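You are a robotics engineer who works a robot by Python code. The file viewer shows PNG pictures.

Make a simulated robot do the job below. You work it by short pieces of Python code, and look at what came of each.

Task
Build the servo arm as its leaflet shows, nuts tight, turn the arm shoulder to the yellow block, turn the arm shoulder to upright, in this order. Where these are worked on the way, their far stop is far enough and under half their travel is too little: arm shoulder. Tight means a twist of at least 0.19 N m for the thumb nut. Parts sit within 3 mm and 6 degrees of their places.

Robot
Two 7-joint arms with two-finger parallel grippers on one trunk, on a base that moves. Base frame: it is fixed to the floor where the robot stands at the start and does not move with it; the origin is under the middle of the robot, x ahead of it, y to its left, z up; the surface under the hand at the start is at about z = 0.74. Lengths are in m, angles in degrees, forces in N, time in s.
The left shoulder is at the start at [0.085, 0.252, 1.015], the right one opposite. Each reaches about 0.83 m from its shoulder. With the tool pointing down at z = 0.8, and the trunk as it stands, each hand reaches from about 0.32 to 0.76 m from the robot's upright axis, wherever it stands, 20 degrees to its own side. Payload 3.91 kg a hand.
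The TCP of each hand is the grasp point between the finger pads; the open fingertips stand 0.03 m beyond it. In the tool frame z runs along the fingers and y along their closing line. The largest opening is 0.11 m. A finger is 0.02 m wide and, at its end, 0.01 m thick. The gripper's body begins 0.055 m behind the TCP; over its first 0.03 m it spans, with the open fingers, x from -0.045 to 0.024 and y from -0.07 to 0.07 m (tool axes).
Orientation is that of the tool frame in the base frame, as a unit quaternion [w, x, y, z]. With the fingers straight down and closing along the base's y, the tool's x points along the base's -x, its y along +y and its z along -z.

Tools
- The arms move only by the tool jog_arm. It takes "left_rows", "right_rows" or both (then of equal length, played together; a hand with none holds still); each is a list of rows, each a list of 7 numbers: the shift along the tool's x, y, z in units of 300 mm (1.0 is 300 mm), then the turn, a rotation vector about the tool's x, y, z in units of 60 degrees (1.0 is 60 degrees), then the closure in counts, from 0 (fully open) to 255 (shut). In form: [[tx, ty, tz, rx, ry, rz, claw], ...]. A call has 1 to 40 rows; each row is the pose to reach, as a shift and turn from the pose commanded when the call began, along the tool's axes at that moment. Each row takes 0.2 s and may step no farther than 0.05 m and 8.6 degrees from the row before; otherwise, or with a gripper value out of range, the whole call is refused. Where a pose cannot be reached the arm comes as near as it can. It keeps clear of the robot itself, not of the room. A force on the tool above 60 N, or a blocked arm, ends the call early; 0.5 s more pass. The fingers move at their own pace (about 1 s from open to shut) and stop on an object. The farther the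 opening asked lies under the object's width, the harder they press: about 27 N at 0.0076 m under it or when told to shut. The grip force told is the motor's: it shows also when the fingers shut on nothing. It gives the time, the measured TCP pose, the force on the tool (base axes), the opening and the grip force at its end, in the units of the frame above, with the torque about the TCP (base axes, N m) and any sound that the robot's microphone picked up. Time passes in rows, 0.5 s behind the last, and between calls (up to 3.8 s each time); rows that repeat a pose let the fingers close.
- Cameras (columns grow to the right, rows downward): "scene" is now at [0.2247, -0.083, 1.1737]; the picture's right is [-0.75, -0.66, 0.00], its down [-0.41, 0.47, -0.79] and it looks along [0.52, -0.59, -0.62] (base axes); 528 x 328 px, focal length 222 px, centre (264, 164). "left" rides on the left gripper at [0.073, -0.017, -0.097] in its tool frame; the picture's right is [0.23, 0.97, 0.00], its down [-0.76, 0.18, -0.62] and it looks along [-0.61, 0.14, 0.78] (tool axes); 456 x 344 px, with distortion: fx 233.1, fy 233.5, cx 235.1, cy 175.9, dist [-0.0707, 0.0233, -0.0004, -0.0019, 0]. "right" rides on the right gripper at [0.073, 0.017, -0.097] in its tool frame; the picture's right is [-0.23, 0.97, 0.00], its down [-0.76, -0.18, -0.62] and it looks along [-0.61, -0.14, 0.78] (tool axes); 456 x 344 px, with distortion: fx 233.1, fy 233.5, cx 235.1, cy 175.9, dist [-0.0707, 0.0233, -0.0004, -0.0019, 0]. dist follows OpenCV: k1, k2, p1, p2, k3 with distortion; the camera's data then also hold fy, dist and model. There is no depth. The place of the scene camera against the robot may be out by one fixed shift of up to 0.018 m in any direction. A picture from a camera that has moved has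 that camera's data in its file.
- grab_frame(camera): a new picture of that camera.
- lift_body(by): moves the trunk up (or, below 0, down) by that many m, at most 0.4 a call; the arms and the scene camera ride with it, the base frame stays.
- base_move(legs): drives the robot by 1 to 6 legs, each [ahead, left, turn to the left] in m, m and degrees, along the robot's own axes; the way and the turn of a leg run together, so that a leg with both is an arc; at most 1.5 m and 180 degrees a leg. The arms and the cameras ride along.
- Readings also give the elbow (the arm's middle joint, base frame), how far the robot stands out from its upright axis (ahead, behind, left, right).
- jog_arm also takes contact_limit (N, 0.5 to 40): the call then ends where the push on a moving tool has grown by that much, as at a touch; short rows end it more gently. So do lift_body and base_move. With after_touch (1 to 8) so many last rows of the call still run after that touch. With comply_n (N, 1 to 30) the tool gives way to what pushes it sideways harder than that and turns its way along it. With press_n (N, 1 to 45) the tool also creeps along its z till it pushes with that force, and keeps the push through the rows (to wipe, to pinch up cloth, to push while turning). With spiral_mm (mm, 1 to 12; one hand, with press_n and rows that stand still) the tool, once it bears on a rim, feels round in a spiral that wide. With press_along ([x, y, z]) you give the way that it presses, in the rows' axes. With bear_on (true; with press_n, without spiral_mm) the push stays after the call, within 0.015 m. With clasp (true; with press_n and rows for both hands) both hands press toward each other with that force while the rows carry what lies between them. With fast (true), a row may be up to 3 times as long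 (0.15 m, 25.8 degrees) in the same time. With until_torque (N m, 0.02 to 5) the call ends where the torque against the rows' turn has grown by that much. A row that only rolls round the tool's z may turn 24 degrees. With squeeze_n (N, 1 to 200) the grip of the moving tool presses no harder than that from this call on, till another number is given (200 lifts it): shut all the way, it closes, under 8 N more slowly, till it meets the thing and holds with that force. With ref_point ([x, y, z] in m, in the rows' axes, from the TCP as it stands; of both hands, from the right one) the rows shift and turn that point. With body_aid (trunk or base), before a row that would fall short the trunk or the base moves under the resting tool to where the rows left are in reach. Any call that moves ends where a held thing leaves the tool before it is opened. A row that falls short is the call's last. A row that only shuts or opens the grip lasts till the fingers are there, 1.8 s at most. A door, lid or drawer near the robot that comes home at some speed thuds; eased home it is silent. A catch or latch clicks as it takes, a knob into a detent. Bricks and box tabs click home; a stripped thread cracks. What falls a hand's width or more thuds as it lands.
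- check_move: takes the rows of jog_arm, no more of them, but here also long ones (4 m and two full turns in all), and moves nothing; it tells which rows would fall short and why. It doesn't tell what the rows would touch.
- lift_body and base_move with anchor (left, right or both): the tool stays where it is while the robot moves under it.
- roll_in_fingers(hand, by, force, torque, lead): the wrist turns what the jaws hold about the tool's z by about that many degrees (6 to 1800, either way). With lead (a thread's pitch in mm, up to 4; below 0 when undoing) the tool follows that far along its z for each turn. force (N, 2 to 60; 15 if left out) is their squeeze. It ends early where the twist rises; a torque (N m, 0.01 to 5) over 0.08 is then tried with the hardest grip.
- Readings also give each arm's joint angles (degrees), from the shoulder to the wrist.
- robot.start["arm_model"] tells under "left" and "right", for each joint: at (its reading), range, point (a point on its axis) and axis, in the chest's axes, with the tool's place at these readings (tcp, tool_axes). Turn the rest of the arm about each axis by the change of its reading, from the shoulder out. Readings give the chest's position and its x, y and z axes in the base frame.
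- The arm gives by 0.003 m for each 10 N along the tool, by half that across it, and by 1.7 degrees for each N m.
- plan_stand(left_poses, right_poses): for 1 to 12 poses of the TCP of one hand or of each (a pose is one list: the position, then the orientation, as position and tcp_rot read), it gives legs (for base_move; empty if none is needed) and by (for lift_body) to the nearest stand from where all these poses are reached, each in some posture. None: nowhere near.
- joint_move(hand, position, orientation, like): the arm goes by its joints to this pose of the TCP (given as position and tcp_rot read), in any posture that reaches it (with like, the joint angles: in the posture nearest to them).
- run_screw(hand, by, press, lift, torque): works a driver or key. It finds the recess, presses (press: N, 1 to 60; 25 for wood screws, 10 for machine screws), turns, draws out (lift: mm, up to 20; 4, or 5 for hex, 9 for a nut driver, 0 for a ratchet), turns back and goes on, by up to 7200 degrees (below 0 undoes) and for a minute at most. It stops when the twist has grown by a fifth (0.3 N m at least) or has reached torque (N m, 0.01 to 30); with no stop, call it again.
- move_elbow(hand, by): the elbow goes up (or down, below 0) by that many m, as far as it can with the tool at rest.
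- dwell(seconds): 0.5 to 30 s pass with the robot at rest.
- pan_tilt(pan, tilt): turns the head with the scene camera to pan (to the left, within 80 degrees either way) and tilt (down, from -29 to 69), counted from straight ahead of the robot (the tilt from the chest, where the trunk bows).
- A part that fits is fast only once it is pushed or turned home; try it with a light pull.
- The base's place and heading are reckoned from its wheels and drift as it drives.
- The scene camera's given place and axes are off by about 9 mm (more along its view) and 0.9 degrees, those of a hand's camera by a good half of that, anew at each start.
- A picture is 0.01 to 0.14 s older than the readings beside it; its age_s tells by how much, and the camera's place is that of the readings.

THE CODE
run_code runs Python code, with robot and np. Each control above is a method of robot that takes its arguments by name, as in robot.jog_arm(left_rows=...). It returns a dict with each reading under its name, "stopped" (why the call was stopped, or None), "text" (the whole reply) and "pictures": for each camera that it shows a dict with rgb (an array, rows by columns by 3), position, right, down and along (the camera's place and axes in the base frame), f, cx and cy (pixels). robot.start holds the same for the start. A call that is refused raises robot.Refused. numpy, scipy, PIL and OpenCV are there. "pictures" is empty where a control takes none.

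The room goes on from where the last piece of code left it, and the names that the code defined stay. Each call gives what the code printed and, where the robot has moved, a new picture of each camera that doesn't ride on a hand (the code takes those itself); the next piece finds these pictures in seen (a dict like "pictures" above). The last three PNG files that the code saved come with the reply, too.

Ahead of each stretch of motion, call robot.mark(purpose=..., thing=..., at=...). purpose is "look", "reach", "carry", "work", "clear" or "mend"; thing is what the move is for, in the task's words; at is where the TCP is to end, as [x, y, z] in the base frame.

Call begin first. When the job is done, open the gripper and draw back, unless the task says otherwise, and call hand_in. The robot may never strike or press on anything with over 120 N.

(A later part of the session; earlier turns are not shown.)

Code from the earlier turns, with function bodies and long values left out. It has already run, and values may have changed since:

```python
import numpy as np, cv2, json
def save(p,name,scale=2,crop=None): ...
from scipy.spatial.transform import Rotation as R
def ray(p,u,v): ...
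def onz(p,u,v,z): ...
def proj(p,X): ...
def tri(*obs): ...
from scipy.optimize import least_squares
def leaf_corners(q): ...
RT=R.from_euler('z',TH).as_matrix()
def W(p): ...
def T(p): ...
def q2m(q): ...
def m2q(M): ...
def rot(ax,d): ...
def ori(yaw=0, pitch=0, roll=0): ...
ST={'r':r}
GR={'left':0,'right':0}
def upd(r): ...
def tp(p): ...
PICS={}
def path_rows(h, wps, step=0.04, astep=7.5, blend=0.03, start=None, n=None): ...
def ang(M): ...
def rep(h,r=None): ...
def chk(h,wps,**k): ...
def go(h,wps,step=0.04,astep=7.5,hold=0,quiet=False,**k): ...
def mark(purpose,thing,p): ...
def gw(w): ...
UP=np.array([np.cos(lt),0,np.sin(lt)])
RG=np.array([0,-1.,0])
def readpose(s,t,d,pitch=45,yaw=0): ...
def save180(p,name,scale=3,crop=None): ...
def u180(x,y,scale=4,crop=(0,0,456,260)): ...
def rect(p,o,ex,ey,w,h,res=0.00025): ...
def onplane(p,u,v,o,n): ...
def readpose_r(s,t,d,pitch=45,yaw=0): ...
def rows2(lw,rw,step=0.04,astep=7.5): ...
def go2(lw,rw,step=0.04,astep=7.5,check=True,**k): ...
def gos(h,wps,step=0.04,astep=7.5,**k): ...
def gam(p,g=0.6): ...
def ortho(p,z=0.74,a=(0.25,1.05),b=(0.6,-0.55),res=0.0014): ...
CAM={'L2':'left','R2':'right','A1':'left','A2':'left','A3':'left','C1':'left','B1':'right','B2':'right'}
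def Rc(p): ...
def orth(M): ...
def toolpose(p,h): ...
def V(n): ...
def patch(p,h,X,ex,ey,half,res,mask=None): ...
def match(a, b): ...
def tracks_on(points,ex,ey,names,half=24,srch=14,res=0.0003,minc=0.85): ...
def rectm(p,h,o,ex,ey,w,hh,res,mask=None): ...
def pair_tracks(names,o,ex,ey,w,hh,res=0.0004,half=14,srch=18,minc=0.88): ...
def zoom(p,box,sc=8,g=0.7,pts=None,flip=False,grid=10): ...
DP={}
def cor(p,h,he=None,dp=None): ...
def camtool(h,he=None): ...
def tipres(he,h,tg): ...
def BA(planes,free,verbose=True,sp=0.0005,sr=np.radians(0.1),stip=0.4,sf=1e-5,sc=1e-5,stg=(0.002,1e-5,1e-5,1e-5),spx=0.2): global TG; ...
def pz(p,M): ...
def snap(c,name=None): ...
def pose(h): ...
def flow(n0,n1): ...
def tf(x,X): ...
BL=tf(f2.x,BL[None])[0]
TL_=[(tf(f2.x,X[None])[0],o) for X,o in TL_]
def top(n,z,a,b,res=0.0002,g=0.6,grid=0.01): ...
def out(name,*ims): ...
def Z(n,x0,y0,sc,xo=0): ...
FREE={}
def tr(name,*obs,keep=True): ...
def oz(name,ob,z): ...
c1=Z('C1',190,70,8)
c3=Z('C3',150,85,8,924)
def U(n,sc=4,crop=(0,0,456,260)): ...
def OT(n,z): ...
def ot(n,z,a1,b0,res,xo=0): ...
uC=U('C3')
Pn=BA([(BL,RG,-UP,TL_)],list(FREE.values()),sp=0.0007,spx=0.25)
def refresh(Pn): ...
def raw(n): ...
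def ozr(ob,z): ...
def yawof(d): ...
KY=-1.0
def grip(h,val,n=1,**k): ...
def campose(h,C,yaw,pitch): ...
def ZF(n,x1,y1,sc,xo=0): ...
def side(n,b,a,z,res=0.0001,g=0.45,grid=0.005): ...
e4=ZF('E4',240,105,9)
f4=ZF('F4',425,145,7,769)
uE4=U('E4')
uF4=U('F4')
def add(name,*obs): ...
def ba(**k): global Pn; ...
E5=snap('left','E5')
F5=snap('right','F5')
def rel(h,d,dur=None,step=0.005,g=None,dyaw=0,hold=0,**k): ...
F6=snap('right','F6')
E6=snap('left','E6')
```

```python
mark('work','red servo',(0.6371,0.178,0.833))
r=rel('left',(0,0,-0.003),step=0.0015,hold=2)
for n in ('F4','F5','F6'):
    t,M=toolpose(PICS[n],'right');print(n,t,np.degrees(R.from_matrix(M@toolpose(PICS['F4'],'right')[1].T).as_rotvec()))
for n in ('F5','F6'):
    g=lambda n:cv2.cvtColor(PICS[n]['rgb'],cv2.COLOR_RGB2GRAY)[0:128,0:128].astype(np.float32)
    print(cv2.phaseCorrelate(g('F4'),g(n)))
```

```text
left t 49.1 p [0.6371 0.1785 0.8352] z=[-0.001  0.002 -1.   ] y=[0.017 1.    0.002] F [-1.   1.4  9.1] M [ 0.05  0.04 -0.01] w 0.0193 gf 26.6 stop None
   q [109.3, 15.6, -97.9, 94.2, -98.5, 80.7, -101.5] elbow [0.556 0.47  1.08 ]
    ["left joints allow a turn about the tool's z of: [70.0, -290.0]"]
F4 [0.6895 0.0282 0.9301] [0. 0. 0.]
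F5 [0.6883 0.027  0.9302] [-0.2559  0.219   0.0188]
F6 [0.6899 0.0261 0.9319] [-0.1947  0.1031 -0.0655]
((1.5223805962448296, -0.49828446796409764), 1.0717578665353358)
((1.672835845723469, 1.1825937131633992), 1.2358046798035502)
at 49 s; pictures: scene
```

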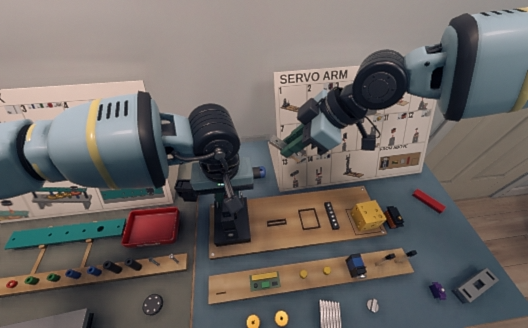

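```python
def release(h,w,unload=0.0,up=0.05,step=0.025):
    p,M=pose(h);g=gw(w);u=M.T@np.array([0,0,1.])
    rows=[list(u*unload/0.3)+[0,0,0,GR[h]]] if unload else []
    rows+=[list(u*unload/0.3)+[0,0,0,g]]
    n=int(np.ceil(up/step));rows+=[list(u*(unload+up*(i+1)/n)/0.3)+[0,0,0,g] for i in range(n)]
    rows=[[float(x) for x in r_[:6]]+[int(r_[6])] for r_ in rows]
    r=upd(robot.jog_arm(**{h+'_rows':rows}));GR[h]=g;rep(h);return r
mark('clear','red servo',(0.637,0.178,0.93))
release('left',0.0238,unload=0.002,up=0.10)
E7=snap('left','E7')
out('a.png',zoom(E7,(130,0,330,170),5,0.5)[::-1,::-1],top('L2',0.752,(0.37,0.45),(0.19,0.07),0.0002,0.7))
for y in (0,-30,30,60):
    print(y,robot.plan_stand(left_poses=[pz((0.405,0.10,0.775),ori(y)),pz((0.405,0.155,0.775),ori(y))])['text'])
```

```text
left t 51.0 p [0.6373 0.1791 0.9335] z=[ 0.001  0.001 -1.   ] y=[0.016 1.    0.001] F [-0.5  0.2 -0.3] M [0.03 0.02 0.01] w 0.0235 gf 0.0 stop None
   q [117.4, 16.7, -91.2, 97.3, -90.2, 88.9, -100.7] elbow [0.556 0.475 1.128]
    ["left joints allow a turn about the tool's z of: [70.0, -270.0]"]
0 legs: []
by: 0.0
-30 legs: []
by: 0.0
30 legs: []
by: 0.0
60 legs: []
by: 0.0
at 51 s; pictures: scene, a.png
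```

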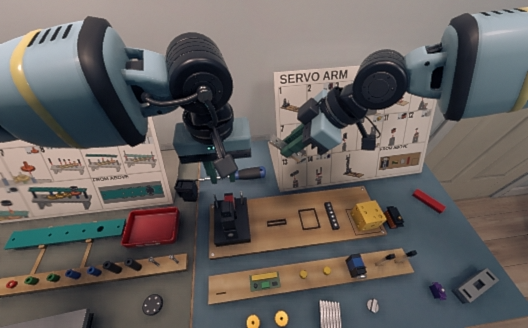

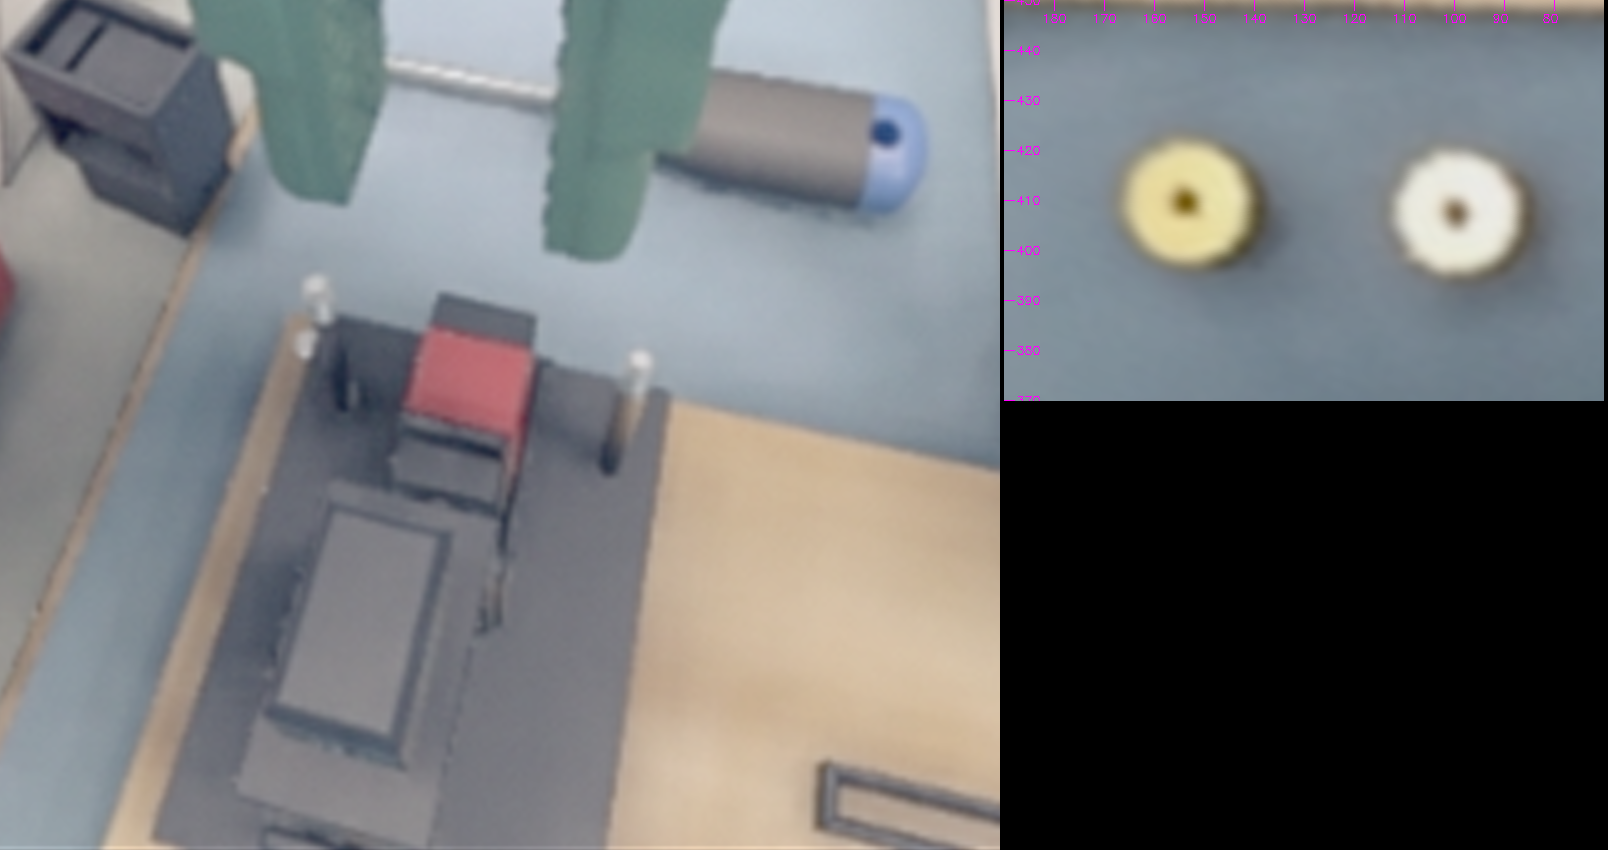

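```python
def go2d(lw,rw,dl=0,dr=0,step=0.04,astep=7.5,rstep=None,**k):
    a,ga=path_rows('left',lw,step,astep);b,gb=path_rows('right',rw,rstep or step,astep)
    a=[[0,0,0,0,0,0,GR['left']]]*dl+a;b=[[0,0,0,0,0,0,GR['right']]]*dr+b
    n=max(len(a),len(b));a+=[a[-1]]*(n-len(a));b+=[b[-1]]*(n-len(b))
    t=robot.check_move(left_rows=a,right_rows=b)['text']
    if 'every row' not in t: print('NOT MOVED',t); return None
    r=upd(robot.jog_arm(left_rows=a,right_rows=b,**k));GR['left']=int(ga);GR['right']=int(gb)
    rep('left');rep('right');return r
def intool(h,n,ob,z):
    q=cor(PICS[n],h);t,M=q['tool'];return M.T@(onplane(q,ob[1],ob[2],t+M[:,2]*z,M[:,2])-t)
print(intool('right','F4',uF4(976,641),0.0258),intool('right','F4',uF4(878,309),0.0258))
mark('carry','strap',(0.6425,0.1773,0.885))
r=go2d([((0.54,0.19,0.95),None),((0.4095,0.154,0.86),ori(0),gw(0.044)),((0.4095,0.154,0.825),None)],[((0.655,0.13,0.925),ori(85,5)),((0.6425,0.1773,0.905),ori(KY+90)),((0.6425,0.1773,0.885),None)],dr=3,rstep=0.03)
if r:
    E8=snap('left','E8');F7=snap('right','F7')
    save180(gam(E8,0.6),'a.png',3,(0,0,456,260));out('b.png',zoom(F7,(150,20,330,200),6,0.6)[::-1,::-1])
```

```text
[ 0.0288 -0.0003  0.0258] [-0.03   -0.0007  0.0258]
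NOT MOVED right hand would fall short: row 6, 7, 8, 9, 10 (row 6: joint 1, 2 at its end (1 is at the shoulder); short by 0.013 m and 4.0 degrees; the last pose is in reach with the trunk moved by 0.1 m; with body_aid the robot looks for a place from which the rows are in reach)
at 51 s; pictures: scene
```

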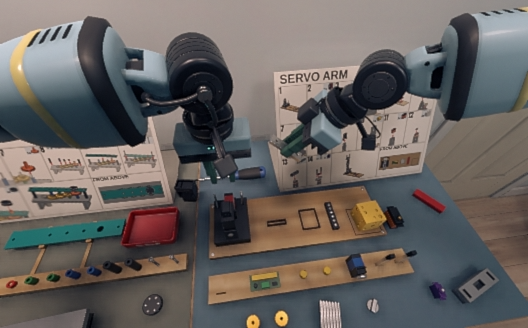

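```python
AM=robot.start['arm_model']
def chest():
    r=ST['r'];return T(r['chest position']),RT.T@orth(np.array(r['chest axes']).T)
def fk(h,q,ch=None,allp=False):
    m=AM[h];Rm=np.eye(3);t=np.zeros(3);P_=[];A_=[]
    for i in range(7):
        ax=np.array(m['axis'][i]);ax/=np.linalg.norm(ax);pt=np.array(m['point'][i])
        P_.append(Rm@pt+t);A_.append(Rm@ax)
        Ri=R.from_rotvec(ax*np.radians(q[i]-m['at'][i])).as_matrix()
        t=t+Rm@(pt-Ri@pt);Rm=Rm@Ri
    c,C=ch or chest()
    p=c+C@(Rm@np.array(m['tcp'])+t);M=C@Rm@orth(np.array(m['tool_axes']).T)
    if allp: return p,M,np.array(P_)@C.T+c,np.array(A_)@C.T
    return p,M
for h in ('left','right'):
    p,M=fk(h,ST['r'][h+'_joint angles']);p2,M2=pose(h);print(p-p2,np.degrees(R.from_matrix(M.T@M2).magnitude()))
def ik(h,p,M,q0,ch=None,margin=0,w=0.0):
    rg=np.array(AM[h]['range']);ch=ch or chest()
    def f(q):
        a,B=fk(h,q,ch);return np.r_[(a-p)*1e3,np.degrees(R.from_matrix(B@M.T).as_rotvec()),w*(q-q0)]
    def jac(q):
        a,B,P_,A_=fk(h,q,ch,True);return np.vstack([np.cross(A_,a-P_).T*1e3*np.pi/180,A_.T,w*np.eye(7)])
    s=least_squares(f,np.clip(q0,rg[:,0]+margin+.01,rg[:,1]-margin-.01),jac=jac,bounds=(rg[:,0]+margin,rg[:,1]-margin),max_nfev=60)
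    return s.x,np.linalg.norm(s.fun[:6])
def sols(h,p,M,ch=None,n=25,margin=2):
    rg=np.array(AM[h]['range']);rs=np.random.RandomState(0);o=[]
    for i in range(n):
        q,e=ik(h,np.array(p),M,rs.uniform(rg[:,0],rg[:,1]),ch,margin)
        if e<0.5: o.append(q)
    return sorted(o,key=lambda q:q[0])
for q in sols('right',(0.6425,0.1773,0.86),ori(89),n=40): print(q.round(0),fk('right',q,allp=True)[2][3].round(3))
print(robot.plan_stand(right_poses=[pz((0.6425,0.1773,z),ori(89)) for z in (0.85,0.91)])['text'])
print(ST['r']['right_joint angles'],chest())
```

```text
[ 0.0003 -0.0017 -0.0017] 0.16836791192194878
[-0.0004  0.001  -0.0027] 0.08139789165022575
[  82.    2.  -59.   88.   50. -113.  -21.] [ 0.512 -0.083  0.948]
[  82.    2.  -59.   88.   50. -113.  -21.] [ 0.512 -0.083  0.948]
[  82.    2.  -59.   88. -130.  113.  159.] [ 0.513 -0.084  0.949]
[  83.    3.  -61.   88. -127.  111.  160.] [ 0.517 -0.088  0.955]
[  86.    4.  -64.   88.   56. -109.  -18.] [ 0.523 -0.095  0.966]
[  89.    6.  -68.   88.   60. -106.  -16.] [ 0.53  -0.101  0.979]
[  91.    7.  -71.   88.   63. -104.  -15.] [ 0.536 -0.106  0.991]
[  92.    7.  -71.   88. -117.  103.  166.] [ 0.536 -0.107  0.993]
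[  94.    8.  -75.   88.   66. -101.  -13.] [ 0.542 -0.111  1.005]
[ 102.    9.  -85.   88. -105.   92.  170.] [ 0.554 -0.118  1.045]
[103.   9. -85.  88.  75. -92. -10.] [ 0.555 -0.118  1.046]
[107.   9. -91.  88.  80. -87.  -9.] [ 0.56  -0.119  1.069]
[112.   9. -96.  88.  84. -83.  -8.] [ 0.563 -0.118  1.092]
legs: [[0.0, 0.0, 15.0]]
by: 0.0
[-43.6, 136.6, 57.3, 108.3, 108.5, -33.6, -17.6] (array([0.2126, 0.1544, 1.1379]), array([[ 0.888 , -0.0043,  0.4598],
       [ 0.0038,  1.    ,  0.0019],
       [-0.4598,  0.    ,  0.888 ]]))
at 51 s; pictures: scene
```

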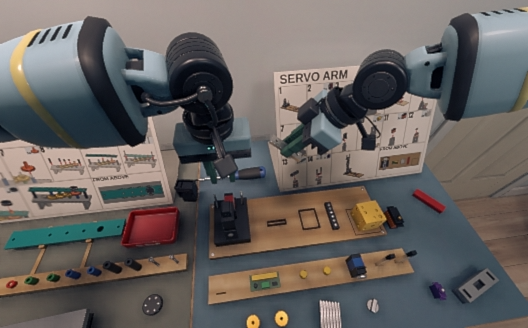

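```python
def chm(a,z,t): return np.array([a,0.1544,z]),rot('y',t)
qn=np.array(ST['r']['right_joint angles'])
tests=[('strap',(0.6425,0.177,0.856),89),('strap+',(0.6425,0.177,0.91),89),('blue',(0.587,0.179,0.95),0),('orange',(0.587,0.179,1.05),0),('palm',(0.575,0.179,1.08),0),('fing',(0.54,0.179,1.15),90),('fing2',(0.61,0.179,1.17),90),('sink',(0.41,0.01,0.775),-15),('horn',(0.41,-0.08,0.775),0),('cover',(0.6,-0.34,0.775),33)]
for nm,ch in (('now',chest()),('+.05',chm(0.202,1.186,23)),('+.1',chm(0.188,1.234,17))):
    print(nm)
    for n,p,y in tests:
        best=None
        for mg in (0,3,6,10,15):
            q,e=ik('right',np.array(p),ori(y),qn,ch,mg)
            if e<0.3: best=(mg,q.round(0))
            else: break
        print('  ',n,best if best else ('short',round(e,1)))
```

```text
now
   strap ('short', np.float64(50.0))
   strap+ ('short', np.float64(44.0))
   blue ('short', np.float64(39.1))
   orange ('short', np.float64(39.4))
   palm ('short', np.float64(39.2))
   fing ('short', np.float64(39.1))
   fing2 ('short', np.float64(44.4))
   sink ('short', np.float64(2.8))
   horn ('short', np.float64(4.8))
   cover (15, array([-41., 110.,  32.,  97.,  94., -52., -11.]))
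+.05
   strap ('short', np.float64(71.9))
   strap+ ('short', np.float64(55.7))
   blue ('short', np.float64(44.1))
   orange ('short', np.float64(40.1))
   palm ('short', np.float64(39.7))
   fing ('short', np.float64(39.0))
   fing2 ('short', np.float64(43.8))
   sink ('short', np.float64(16.0))
   horn (3, array([-61., 144.,  26., 138.,  40., -50., 118.]))
   cover (15, array([-49., 125.,  18.,  89., 110., -34., -16.]))
+.1
   strap ('short', np.float64(113.4))
   strap+ ('short', np.float64(85.8))
   blue ('short', np.float64(62.0))
   orange ('short', np.float64(43.4))
   palm ('short', np.float64(40.9))
   fing ('short', np.float64(38.9))
   fing2 ('short', np.float64(43.7))
   sink ('short', np.float64(56.6))
   horn ('short', np.float64(17.5))
   cover (0, array([-66., 132.,  18.,  79., 123., -28., -25.]))
at 51 s; pictures: none, as the robot has not moved
```

```python
mark('reach','thumb nut',(0.4095,0.154,0.825))
r=gos('left',[((0.54,0.19,0.95),None),((0.4095,0.154,0.86),ori(0),gw(0.044)),((0.4095,0.154,0.825),None)])
E8=snap('left','E8');save180(gam(E8,0.6),'a.png',3,(0,0,456,260))
qnat=np.array([115,25,-95,100,85,-85,-5.])
for n,p,y in tests:
    q,e=ik('right',np.array(p),ori(y),qnat,None,3,0.01)
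    print(n,q.round(0),round(e,1),robot.plan_stand(right_poses=[pz(p,ori(y))])['text'].replace('\n',' '))
```

```text
left t 53.1 p [0.4092 0.154  0.8247] z=[ 0.002  0.001 -1.   ] y=[0.006 1.    0.001] F [ 0.4  0.6 -0.6] M [-0.    0.01 -0.03] w 0.043 gf 0.1 stop None
   q [106.0, 7.3, -106.0, 128.6, -109.7, 83.9, -56.7] elbow [0.556 0.42  1.058]
    ["left joints allow a turn about the tool's z of: [120.0, -240.0]"]
strap [111.   9. -96.  88.  84. -83.  -9.] 0.0 legs: [] by: 0.0
strap+ [116.  10. -93.  90.  88. -87.  -8.] 0.0 legs: [] by: 0.0
blue [120.  11. -92. 102.  93. -88.  91.] 0.0 legs: [] by: -0.1
orange [135.  11. -91.  98. 108. -90.  88.] 0.0 legs: [] by: 0.0
palm [140.  11. -91.  99. 112. -90.  88.] 0.0 legs: [] by: 0.0
fing [ 139.    9.  -76.   98.  114. -103.    5.] 0.0 legs: [] by: 0.0
fing2 [ 139.    6.  -77.   82.  110. -107.   -9.] 0.0 legs: [] by: 0.0
sink [ 74.  42. -89. 141.  50. -98. 112.] 1.9 legs: [] by: 0.0
horn [ 84.  61. -96. 141.  61. -83.  83.] 9.5 legs: [] by: 0.1
cover [ 104.   77. -103.   96.   84.  -65.  -11.] 0.0 legs: [] by: 0.0
at 53 s; pictures: scene, a.png
```

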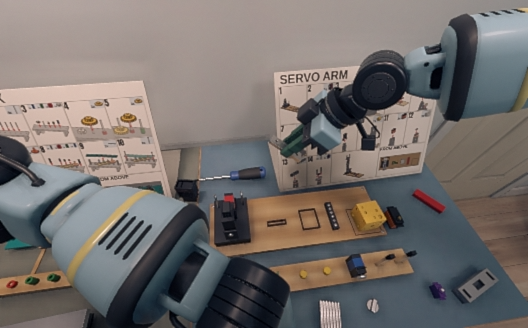

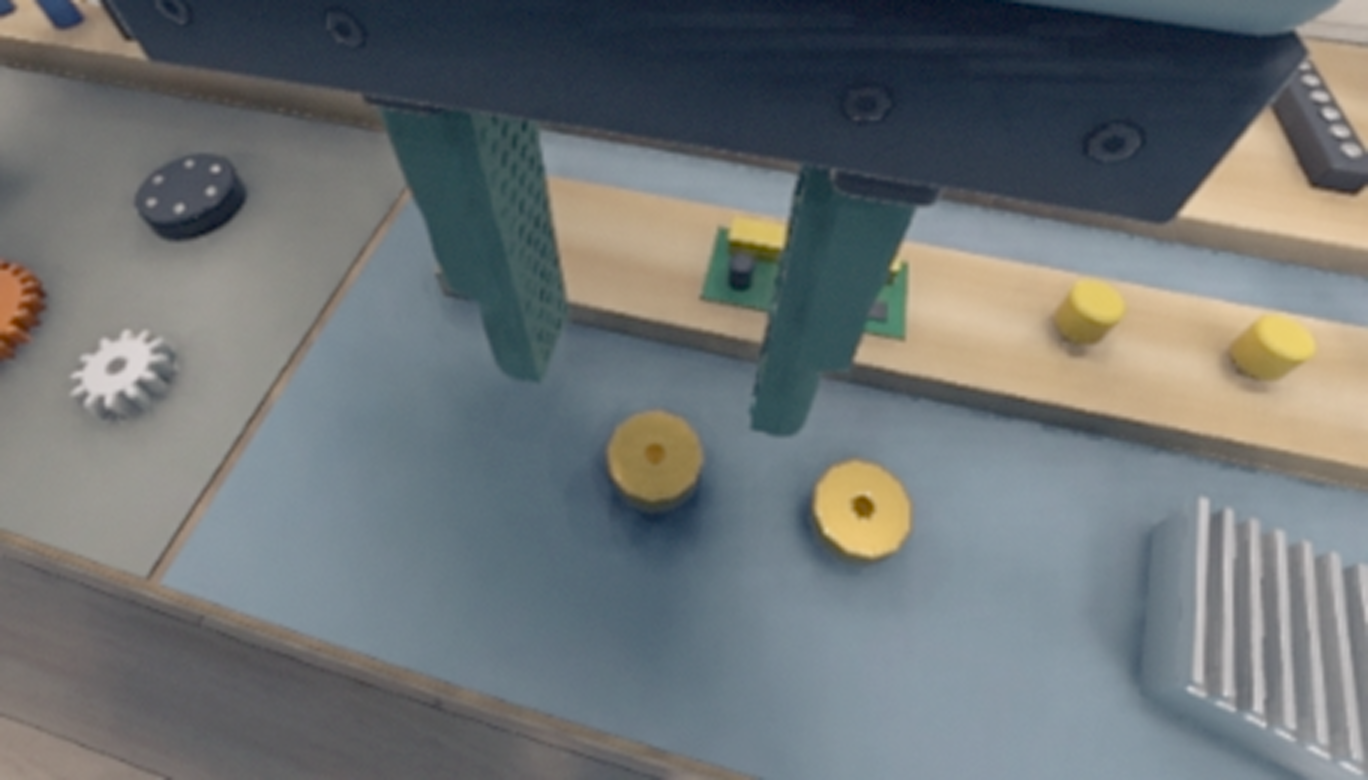

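```python
qn=np.array(ST['r']['right_joint angles'])
def swing(q0,q1,h='right'):
    o=[fk(h,q0+(q1-q0)*s,allp=True) for s in np.linspace(0,1,11)]
    return np.array([x[0] for x in o]),np.array([x[2][3] for x in o]),np.array([x[1][:,2] for x in o])
for P1,P2 in [((0.69,0.028,0.93),(0.62,0.03,0.98)),((0.55,-0.15,1.0),(0.58,-0.05,1.0)),((0.5,-0.28,0.97),(0.58,-0.1,1.0)),((0.48,-0.33,0.97),(0.5,-0.3,0.97))]:
    q0,e0=ik('right',np.array(P1),ori(60),qn,None,3,0.01);q1,e1=ik('right',np.array(P2),ori(70),np.array([110,40,-90,100,85,-85,-5.]),None,3,0.01)
    p,el,z=swing(q0,q1);print(P1,P2,q0.round(0),q1.round(0),round(e0,1),round(e1,1));print(np.c_[p,z[:,2]][1:-1:2].round(2))
```

```text
(0.69, 0.028, 0.93) (0.62, 0.03, 0.98) [-63. 144.  88. 101.  89. -79.   5.] [120.  35. -86. 111.  94. -94.   7.] 9.5 0.0
[[ 0.71 -0.11  0.97 -0.98]
 [ 0.65 -0.34  1.02 -0.96]
 [ 0.58 -0.36  0.95 -1.  ]
 [ 0.62 -0.2   0.91 -0.94]
 [ 0.63 -0.02  0.95 -0.97]]
(0.55, -0.15, 1.0) (0.58, -0.05, 1.0) [ -8. 119.  39. 129. 108. -75.  -5.] [122.  51. -84. 123.  98. -97.   4.] 0.0 0.0
[[ 0.54 -0.2   1.01 -1.  ]
 [ 0.53 -0.23  0.99 -0.99]
 [ 0.54 -0.2   0.97 -0.95]
 [ 0.56 -0.13  0.97 -0.94]
 [ 0.57 -0.07  0.99 -0.99]]
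(0.5, -0.28, 0.97) (0.58, -0.1, 1.0) [-38.  85.  73. 130.  93. -97. -25.] [121.  59. -83. 124.  97. -97.  -4.] 0.0 0.0
[[ 0.5  -0.28  0.96 -1.  ]
 [ 0.51 -0.25  0.95 -0.98]
 [ 0.53 -0.19  0.94 -0.95]
 [ 0.56 -0.13  0.96 -0.96]
 [ 0.57 -0.1   0.98 -0.99]]
(0.48, -0.33, 0.97) (0.5, -0.3, 0.97) [-44.  77.  80. 126.  92. -99. -36.] [116.  97. -83. 127.  94. -95. -39.] 0.0 0.0
[[ 0.49 -0.31  0.96 -1.  ]
 [ 0.52 -0.27  0.96 -1.  ]
 [ 0.52 -0.26  0.97 -1.  ]
 [ 0.52 -0.28  0.98 -1.  ]
 [ 0.51 -0.3   0.98 -1.  ]]
at 53 s; pictures: none, as the robot has not moved
```

```python
def jmove(h,p,M,like=None):
    k={'like':[float(x) for x in like]} if like is not None else {}
    r=upd(robot.joint_move(hand=h,position=[float(x) for x in W(p)],orientation=[float(x) for x in m2q(RT@M)],**k));rep(h);return r
mark('carry','strap',(0.6425,0.1773,0.885))
r=gos('right',[((0.555,-0.14,0.99),ori(65))])
if r:
    P2=np.array([0.59,-0.02,0.99]);q1,e1=ik('right',P2,ori(80),np.array([120,40,-88,110,95,-92,-5.]),None,3,0.01);print(q1)
    jmove('right',P2,ori(80),q1)
    chk('right',[((0.635,0.14,0.94),ori(88)),((0.6425,0.1773,0.905),ori(KY+90)),((0.6425,0.1773,0.85),None)])
```

```text
right t 54.8 p [ 0.5539 -0.1392  0.9897] z=[ 0.004  0.004 -1.   ] y=[-0.909  0.417 -0.002] F [-0.6 -0.7 -0.2] M [0.   0.   0.01] w 0.0209 gf 26.7 stop None
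   q [-14.2, 119.3, 44.0, 129.5, 105.8, -75.1, -7.5] elbow [ 0.372 -0.379  1.25 ]
    ["right joints allow a turn about the tool's z of: [190.0, -160.0]"]
[122.6639  45.1961 -86.5187 120.7039  96.7579 -94.2591  -3.8865]
Traceback (most recent call last):
  File "code57", line 9, in <module>
    jmove('right',P2,ori(80),q1)
    ~~~~~^^^^^^^^^^^^^^^^^^^^^^^
  File "code57", line 4, in jmove
    r=upd(robot.joint_move(hand=h,position=[float(x) for x in W(p)],orientation=[float(x) for x in m2q(RT@M)],**k));rep(h);return r
          ~~~~~~~~~~~~~~~~^^^^^^^^^^^^^^^^^^^^^^^^^^^^^^^^^^^^^^^^^^^^^^^^^^^^^^^^^^^^^^^^^^^^^^^^^^^^^^^^^^^^^^^^
Refused: it found no way there; nothing moved
at 55 s; pictures: scene
```

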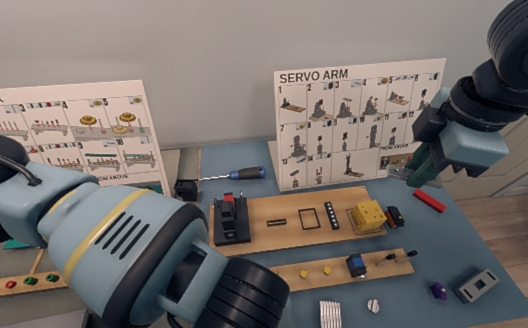

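```python
q0=np.array(ST['r']['right_joint angles'])
p,el,z=swing(q0,q1);print(np.c_[p,z[:,2],el].round(2))
for P2,qq in [((0.57,-0.10,0.95),[110,55,-90,120,90,-88,-5.]),((0.56,-0.14,0.95),[100,60,-85,125,85,-92,-5.]),((0.56,-0.14,0.97),[85,55,-70,125,70,-105,-5.])]:
    q1,e1=ik('right',np.array(P2),ori(70),np.array(qq),None,3,0.01);p,el,z=swing(q0,q1);print(P2,q1.round(0),p.min(0),p.max(0),z[:,2].max())
```

```text
[[ 0.55 -0.14  0.99 -1.    0.37 -0.38  1.25]
 [ 0.55 -0.19  1.   -1.    0.32 -0.4   1.24]
 [ 0.54 -0.22  1.   -1.    0.28 -0.42  1.21]
 [ 0.54 -0.23  0.98 -0.99  0.26 -0.43  1.17]
 [ 0.54 -0.22  0.97 -0.97  0.26 -0.43  1.13]
 [ 0.55 -0.2   0.96 -0.94  0.28 -0.42  1.09]
 [ 0.56 -0.16  0.95 -0.92  0.32 -0.41  1.07]
 [ 0.57 -0.11  0.96 -0.93  0.37 -0.39  1.06]
 [ 0.58 -0.07  0.96 -0.95  0.41 -0.37  1.07]
 [ 0.58 -0.04  0.98 -0.98  0.46 -0.34  1.1 ]
 [ 0.59 -0.02  0.99 -1.    0.49 -0.31  1.15]]
(0.57, -0.1, 0.95) [116.  61. -86. 127.  91. -92.  -3.] [ 0.5265 -0.2397  0.937 ] [ 0.57   -0.1     0.9961] -0.9715046839140292
(0.56, -0.14, 0.95) [109.  68. -77. 129.  90. -95.  -9.] [ 0.5217 -0.2484  0.9413] [ 0.56   -0.1369  0.9968] -0.9877948456189085
(0.56, -0.14, 0.97) [  94.   65.  -57.  129.   90. -105.   -9.] [ 0.5207 -0.248   0.9572] [ 0.56   -0.1369  1.0003] -0.9926672635045278
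at 55 s; pictures: none, as the robot has not moved
```

```python
for P2,qq in [((0.57,-0.10,0.95),[110,55,-90,120,90,-88,-5.]),((0.56,-0.14,0.95),[100,60,-85,125,85,-92,-5.])]:
    q1,e1=ik('right',np.array(P2),ori(70),np.array(qq),None,3,0.01)
    try:
        jmove('right',P2,ori(70),q1);break
    except robot.Refused as e: print(P2,e)
chk('right',[((0.635,0.14,0.94),ori(88)),((0.6425,0.1773,0.905),ori(KY+90)),((0.6425,0.1773,0.85),None)])
```

```text
(0.57, -0.1, 0.95) it found no way there; nothing moved
(0.56, -0.14, 0.95) it found no way there; nothing moved
11 rows: right hand would fall short: row 6, 7, 8, 9, 10, 11 (row 6: joint 2 at its end (1 is at the shoulder); short by 0.025 m and 2.0 degrees; another posture of the arm reaches the last pose; with body_aid the robot looks for a place from which the rows are in reach)
at 55 s; pictures: scene
```

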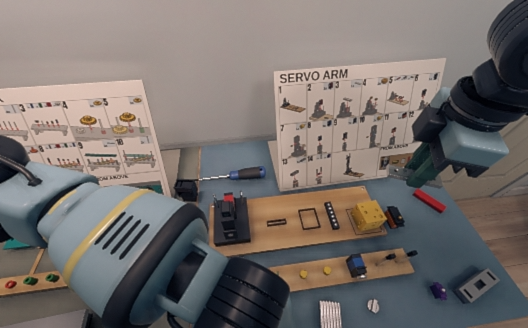

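```python
for P2,y,like in [((0.60,0.17,1.02),80,None),((0.60,0.17,1.02),80,[130,12,-90,98,103,-90,0]),((0.6,0.05,1.05),70,[130,30,-90,110,103,-90,5]),((0.55,-0.3,1.0),65,[100,75,-80,115,90,-90,-20])]:
    try:
        jmove('right',P2,ori(y),like);print('moved',P2);break
    except robot.Refused as e: print(P2,e)
```

```text
(0.6, 0.17, 1.02) it found no way there; nothing moved
(0.6, 0.17, 1.02) it found no way there; nothing moved
(0.6, 0.05, 1.05) it found no way there; nothing moved
right t 59.8 p [ 0.5507 -0.3004  1.0001] z=[-0.001 -0.005 -1.   ] y=[-0.904  0.428 -0.002] F [ 0.6  0.9 -0.5] M [-0.01  0.01  0.01] w 0.0209 gf 27.3 stop None
   q [91.9, 87.4, -53.5, 118.0, 94.1, -100.4, -33.8] elbow [ 0.277 -0.429  1.13 ]
moved (0.55, -0.3, 1.0)
at 60 s; pictures: scene
```

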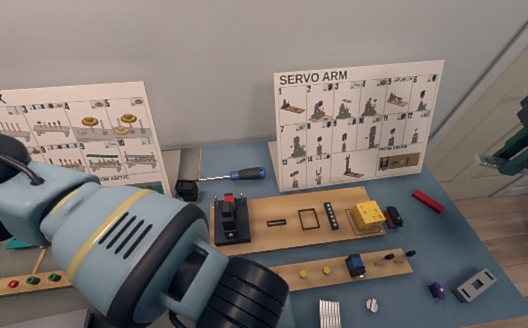

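```python
mark('carry','strap',(0.6425,0.1773,0.885))
chk('right',[((0.635,0.13,0.945),ori(87)),((0.6425,0.1773,0.91),ori(KY+90)),((0.6425,0.1773,0.85),None)])
r=gos('right',[((0.635,0.13,0.945),ori(87)),((0.6425,0.1773,0.91),ori(KY+90)),((0.6425,0.1773,0.885),None)])
if r:
    F7=snap('right','F7');out('b.png',zoom(F7,(150,20,330,200),6,0.6)[::-1,::-1])
```

```text
15 rows: every row is in reach
right t 63.1 p [0.6392 0.1772 0.8881] z=[ 0.001  0.007 -1.   ] y=[-1.     0.016 -0.   ] F [-0.2  0.6  0. ] M [0.   0.   0.04] w 0.0209 gf 27.0 stop None
   q [103.7, 9.2, -82.9, 90.2, 76.8, -94.4, -9.3] elbow [ 0.555 -0.12   1.058]
    ["right joints allow a turn about the tool's z of: [190.0, -160.0]"]
at 63 s; pictures: scene, b.png
```

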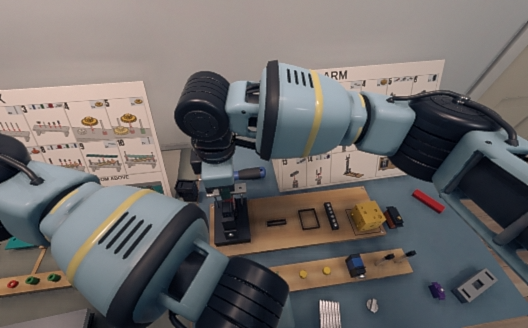

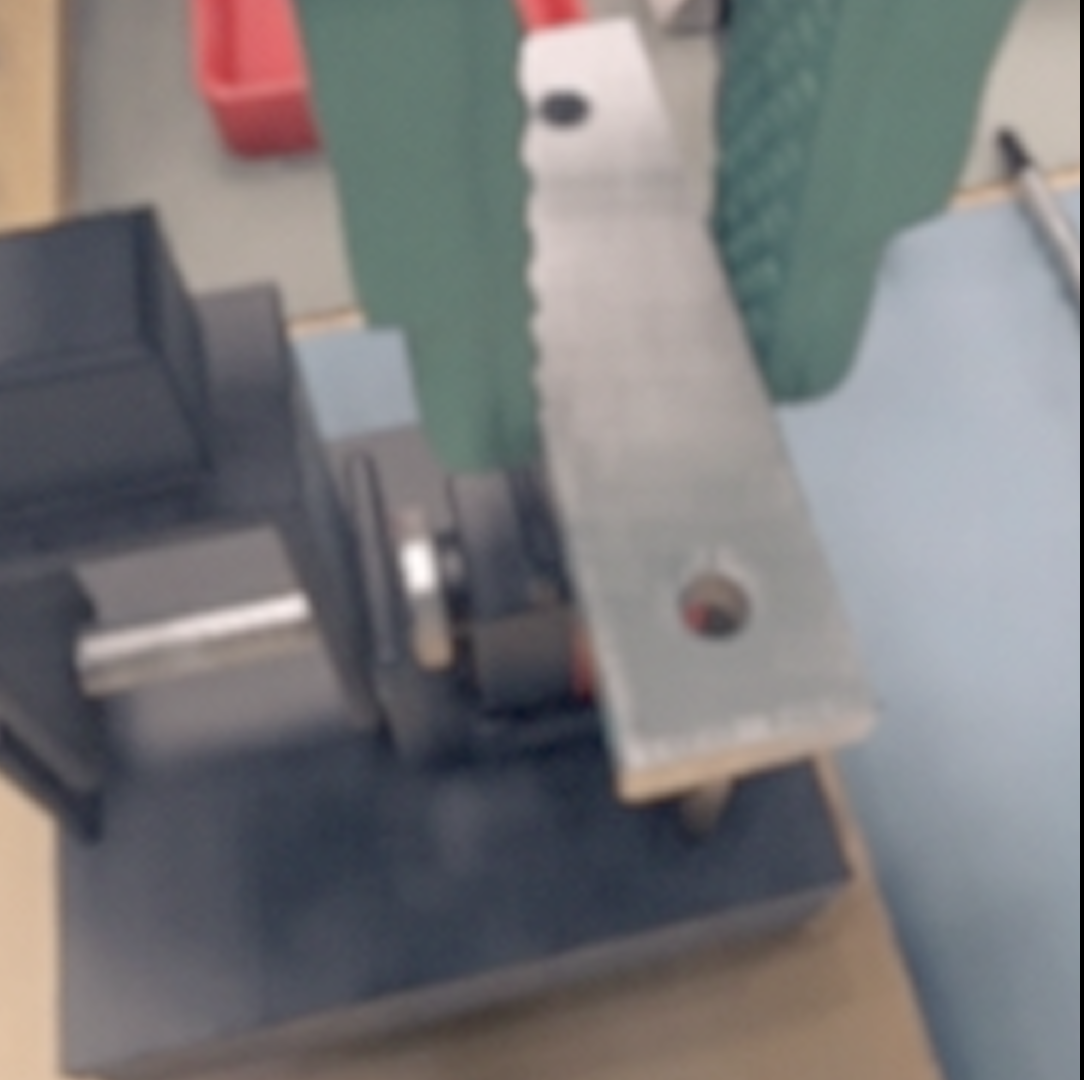

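```python
def locate(n,obs,sp=0.0007,sr=np.radians(0.15),spx=0.4):
    # obs: list of (X, (n,u,v)); finds the view's pose correction
    h=CAM[n];X=np.array([FREE[o[0]][0] if isinstance(o[0],str) else o[0] for o in obs]);uv=np.array([o[1][1:] for o in obs])
    s=least_squares(lambda d:np.r_[(proj(cor(PICS[n],h,dp=d),X)-uv).ravel()/spx,d[:3]/sp,d[3:]/sr],np.zeros(6),x_scale=1e-3)
    DP[n]=s.x;print(n,'dp mm',(s.x[:3]*1e3).round(2),np.degrees(s.x[3:]).round(2),'res',(s.fun[:-6]*spx).round(1));return V(n)
def ov(n,box,sc,pts,g=0.55):
    p=V(n);return zoom(p,box,sc,g,proj(p,np.array(pts)))[::-1,::-1]
K0=np.array([0.6425,0.1773,0]);RK=rot('z',KY)
def K(a,b,z): return K0+RK@np.array([a,b,0.])*1e-3+[0,0,z*1e-3]
pts=[FREE[k][0] for k in ['stLt','stRt','stRf','btBR','btBL','btFL','bbFR','tBL','tBRt','sFR']]
out('a.png',ov('F7',(140,0,360,200),5,pts))
f7=ZF('F7',330,200,6)
print(intool('right','F7',f7(715,605),0.0258),intool('right','F7',f7(562,108),0.0258))
```

```text
[ 0.0291 -0.0007  0.0258] [-0.0295 -0.0006  0.0258]
at 63 s; pictures: a.png
```

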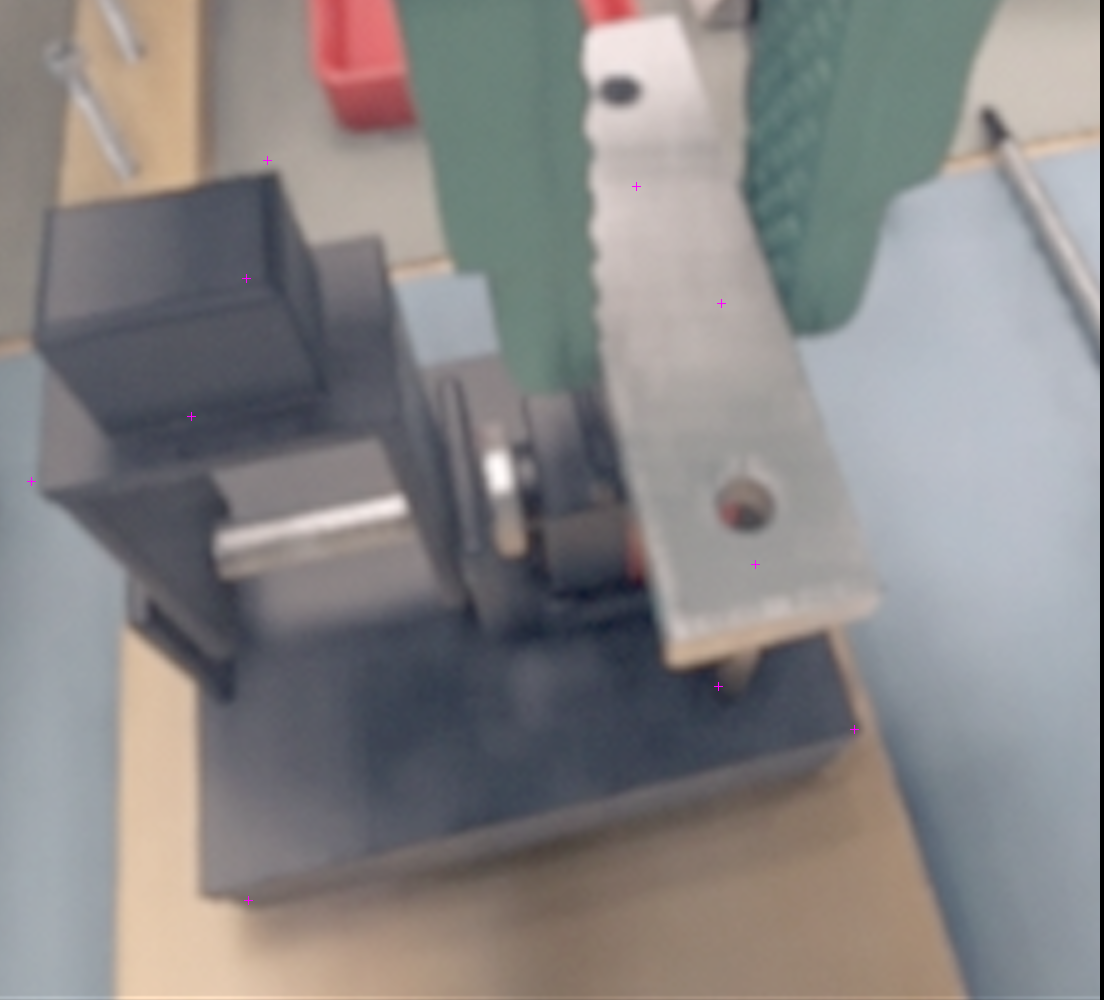

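```python
out('a.png',top('F7',0.781,(0.55,0.675),(0.175,0.125),0.000125,0.5,0.005),top('E7',0.781,(0.55,0.675),(0.225,0.125),0.000125,0.5,0.005))
```

```text
at 63 s; pictures: a.png
```

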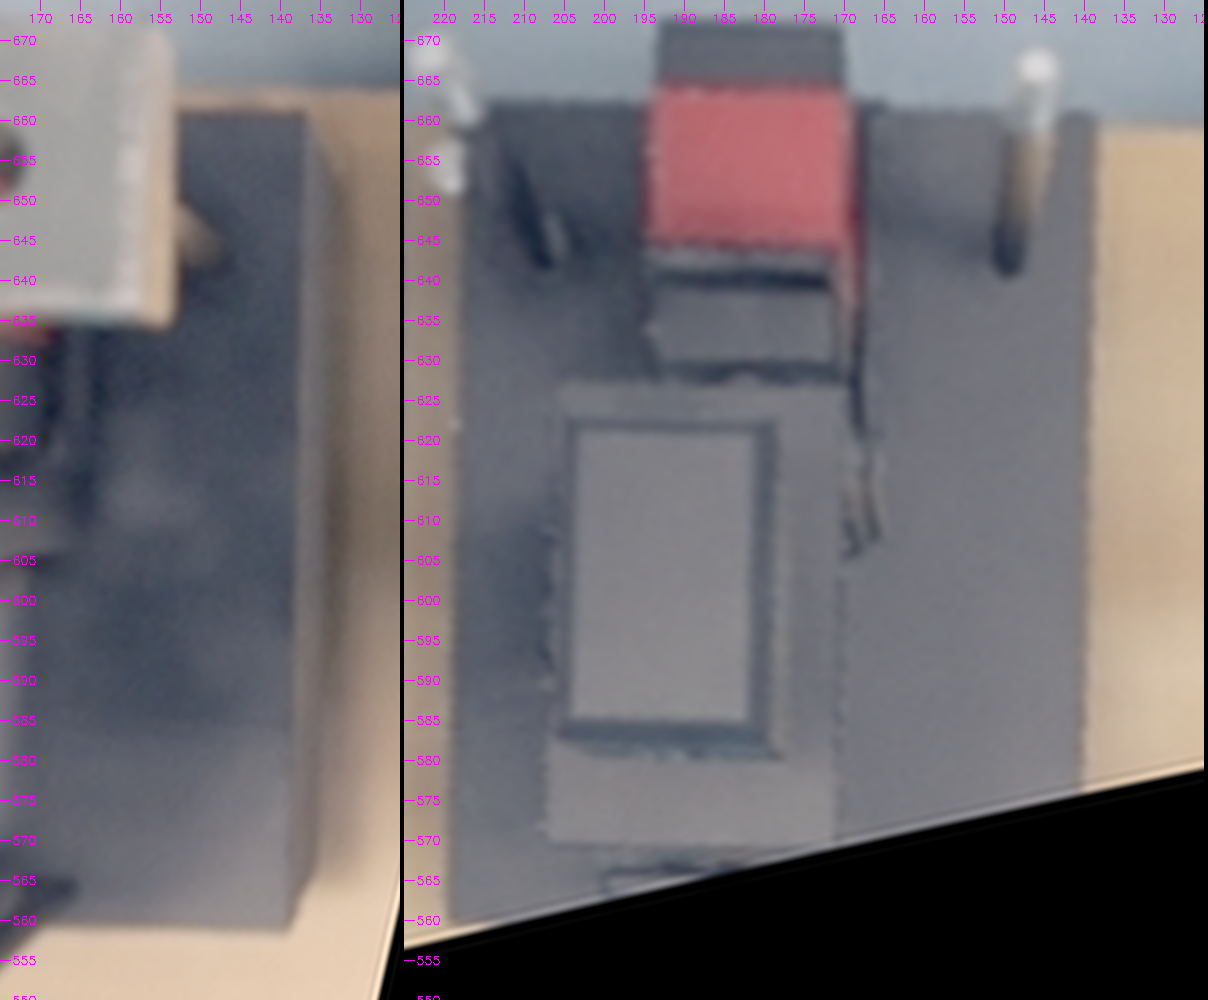

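```python
mark('carry','strap',(0.6424,0.1769,0.858))
r=go('right',[((0.6424,0.1769,0.877),ori(KY+90)),((0.6424,0.1769,0.858),None)],step=0.005,contact_limit=4)
F8=snap('right','F8');out('b.png',zoom(F8,(150,20,330,200),5,0.6)[::-1,::-1])
```

```text
right t 65.2 p [0.6428 0.1778 0.8613] z=[-0.001 -0.003 -1.   ] y=[-1.     0.015  0.001] F [-1.2 -0.1 -0.7] M [0.   0.03 0.01] w 0.0209 gf 26.2 stop stopped in row 7 (right hand): the force on the tool changed by as much as was asked; the commanded pose now lies on the row's line, as far along as the tool got
   q [101.6, 8.6, -84.5, 87.9, 74.6, -92.6, -10.7] elbow [ 0.552 -0.116  1.046]
    ["right joints allow a turn about the tool's z of: [190.0, -160.0]", "stopped in row 7 (right hand): the force on the tool changed by as much as was asked; the commanded pose now lies on the row's line, as far along as the tool got"]
at 65 s; pictures: scene, b.png
```

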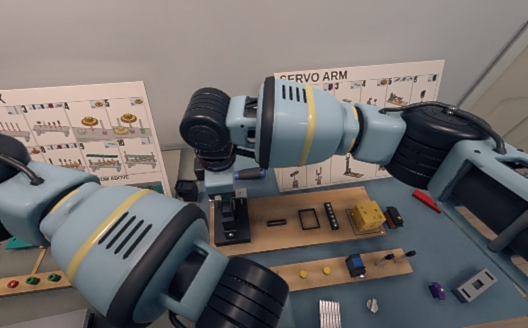

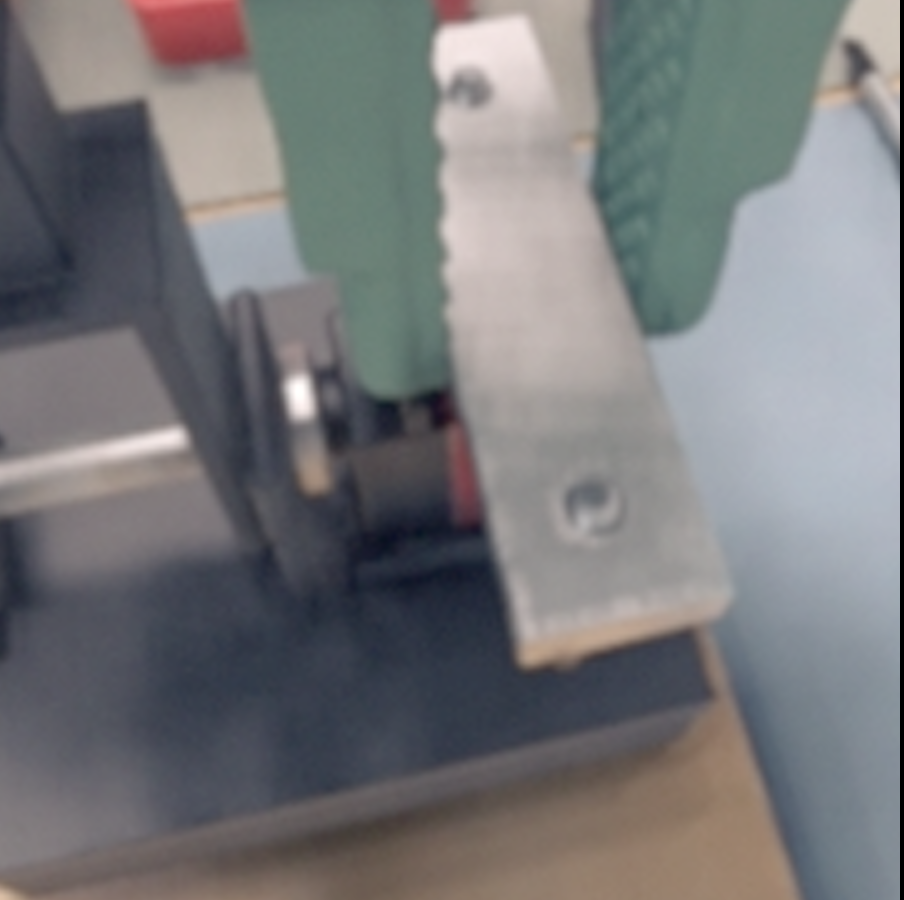

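```python
r=rel('right',(0,0,-0.008),step=0.002,contact_limit=7)
F9=snap('right','F9');out('b.png',zoom(F8,(180,50,280,195),6,0.6)[::-1,::-1],zoom(F9,(180,50,280,195),6,0.6)[::-1,::-1])
```

```text
right t 66.5 p [0.6424 0.1775 0.8592] z=[-0.002 -0.003 -1.   ] y=[-1.     0.015  0.001] F [0.6 0.1 0.7] M [-0.01 -0.   -0.01] w 0.0209 gf 27.1 stop stopped in row 4 (right hand): the force on the tool changed by as much as was asked; the commanded pose now lies on the row's line, as far along as the tool got
   q [101.5, 8.6, -84.4, 87.9, 74.4, -92.6, -10.7] elbow [ 0.554 -0.116  1.045]
    ["right joints allow a turn about the tool's z of: [190.0, -160.0]", "stopped in row 4 (right hand): the force on the tool changed by as much as was asked; the commanded pose now lies on the row's line, as far along as the tool got"]
at 67 s; pictures: scene, b.png
```

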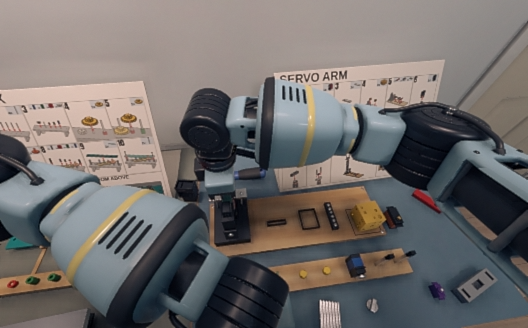

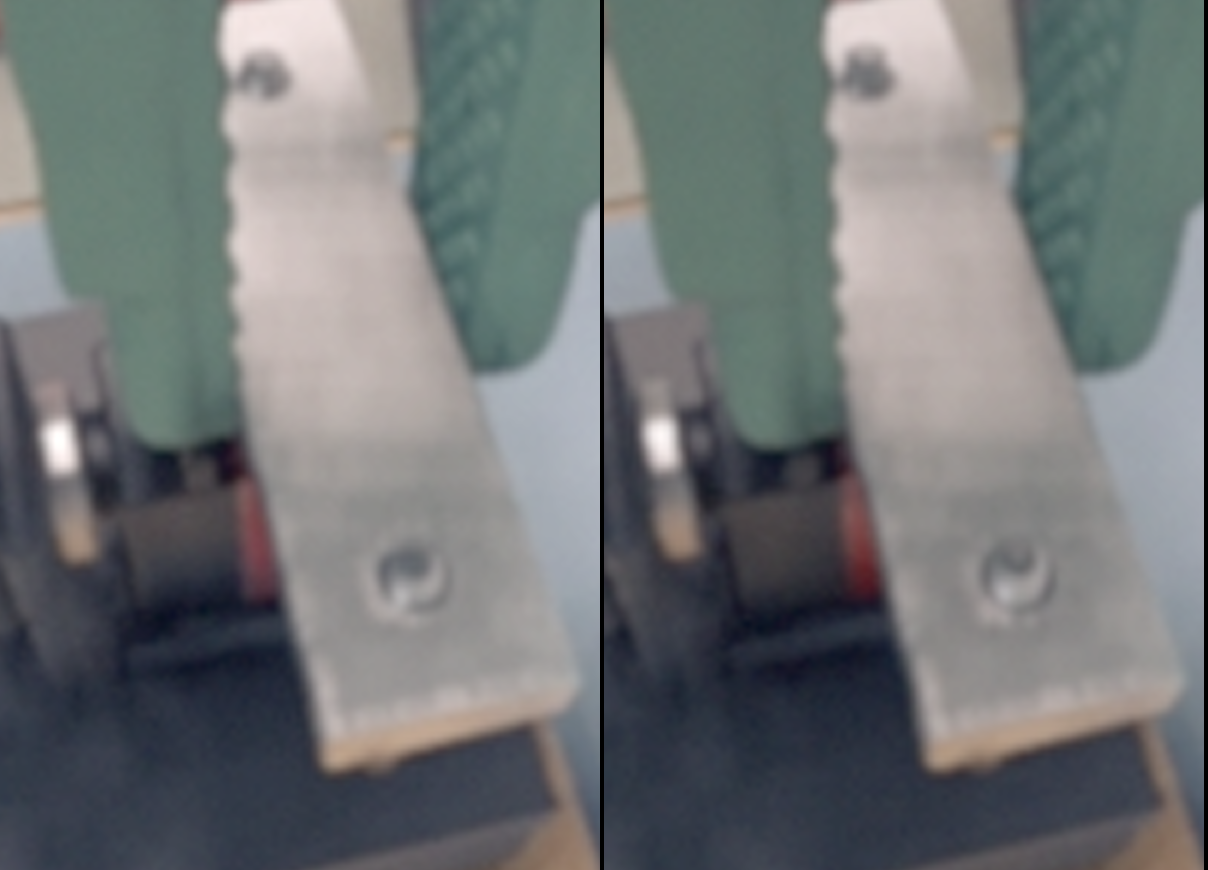

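```python
mark('clear','strap',(0.6424,0.1775,0.92))
release('right',0.028,up=0.06,step=0.02)
F10=snap('right','F10');out('b.png',zoom(F10,(150,0,330,180),5,0.6)[::-1,::-1],zoom(PICS['E8'],(140,55,270,140),7,0.8)[::-1,::-1])
```

```text
right t 68.0 p [0.6435 0.1794 0.92  ] z=[-0.001 -0.001 -1.   ] y=[-1.     0.016  0.001] F [ 0.2 -0.5  0.2] M [0.04 0.02 0.01] w 0.0279 gf 0.1 stop None
   q [105.9, 8.5, -80.0, 89.8, 78.7, -98.1, -9.5] elbow [ 0.56  -0.119  1.075]
    ["right joints allow a turn about the tool's z of: [180.0, -160.0]"]
at 68 s; pictures: scene, b.png
```

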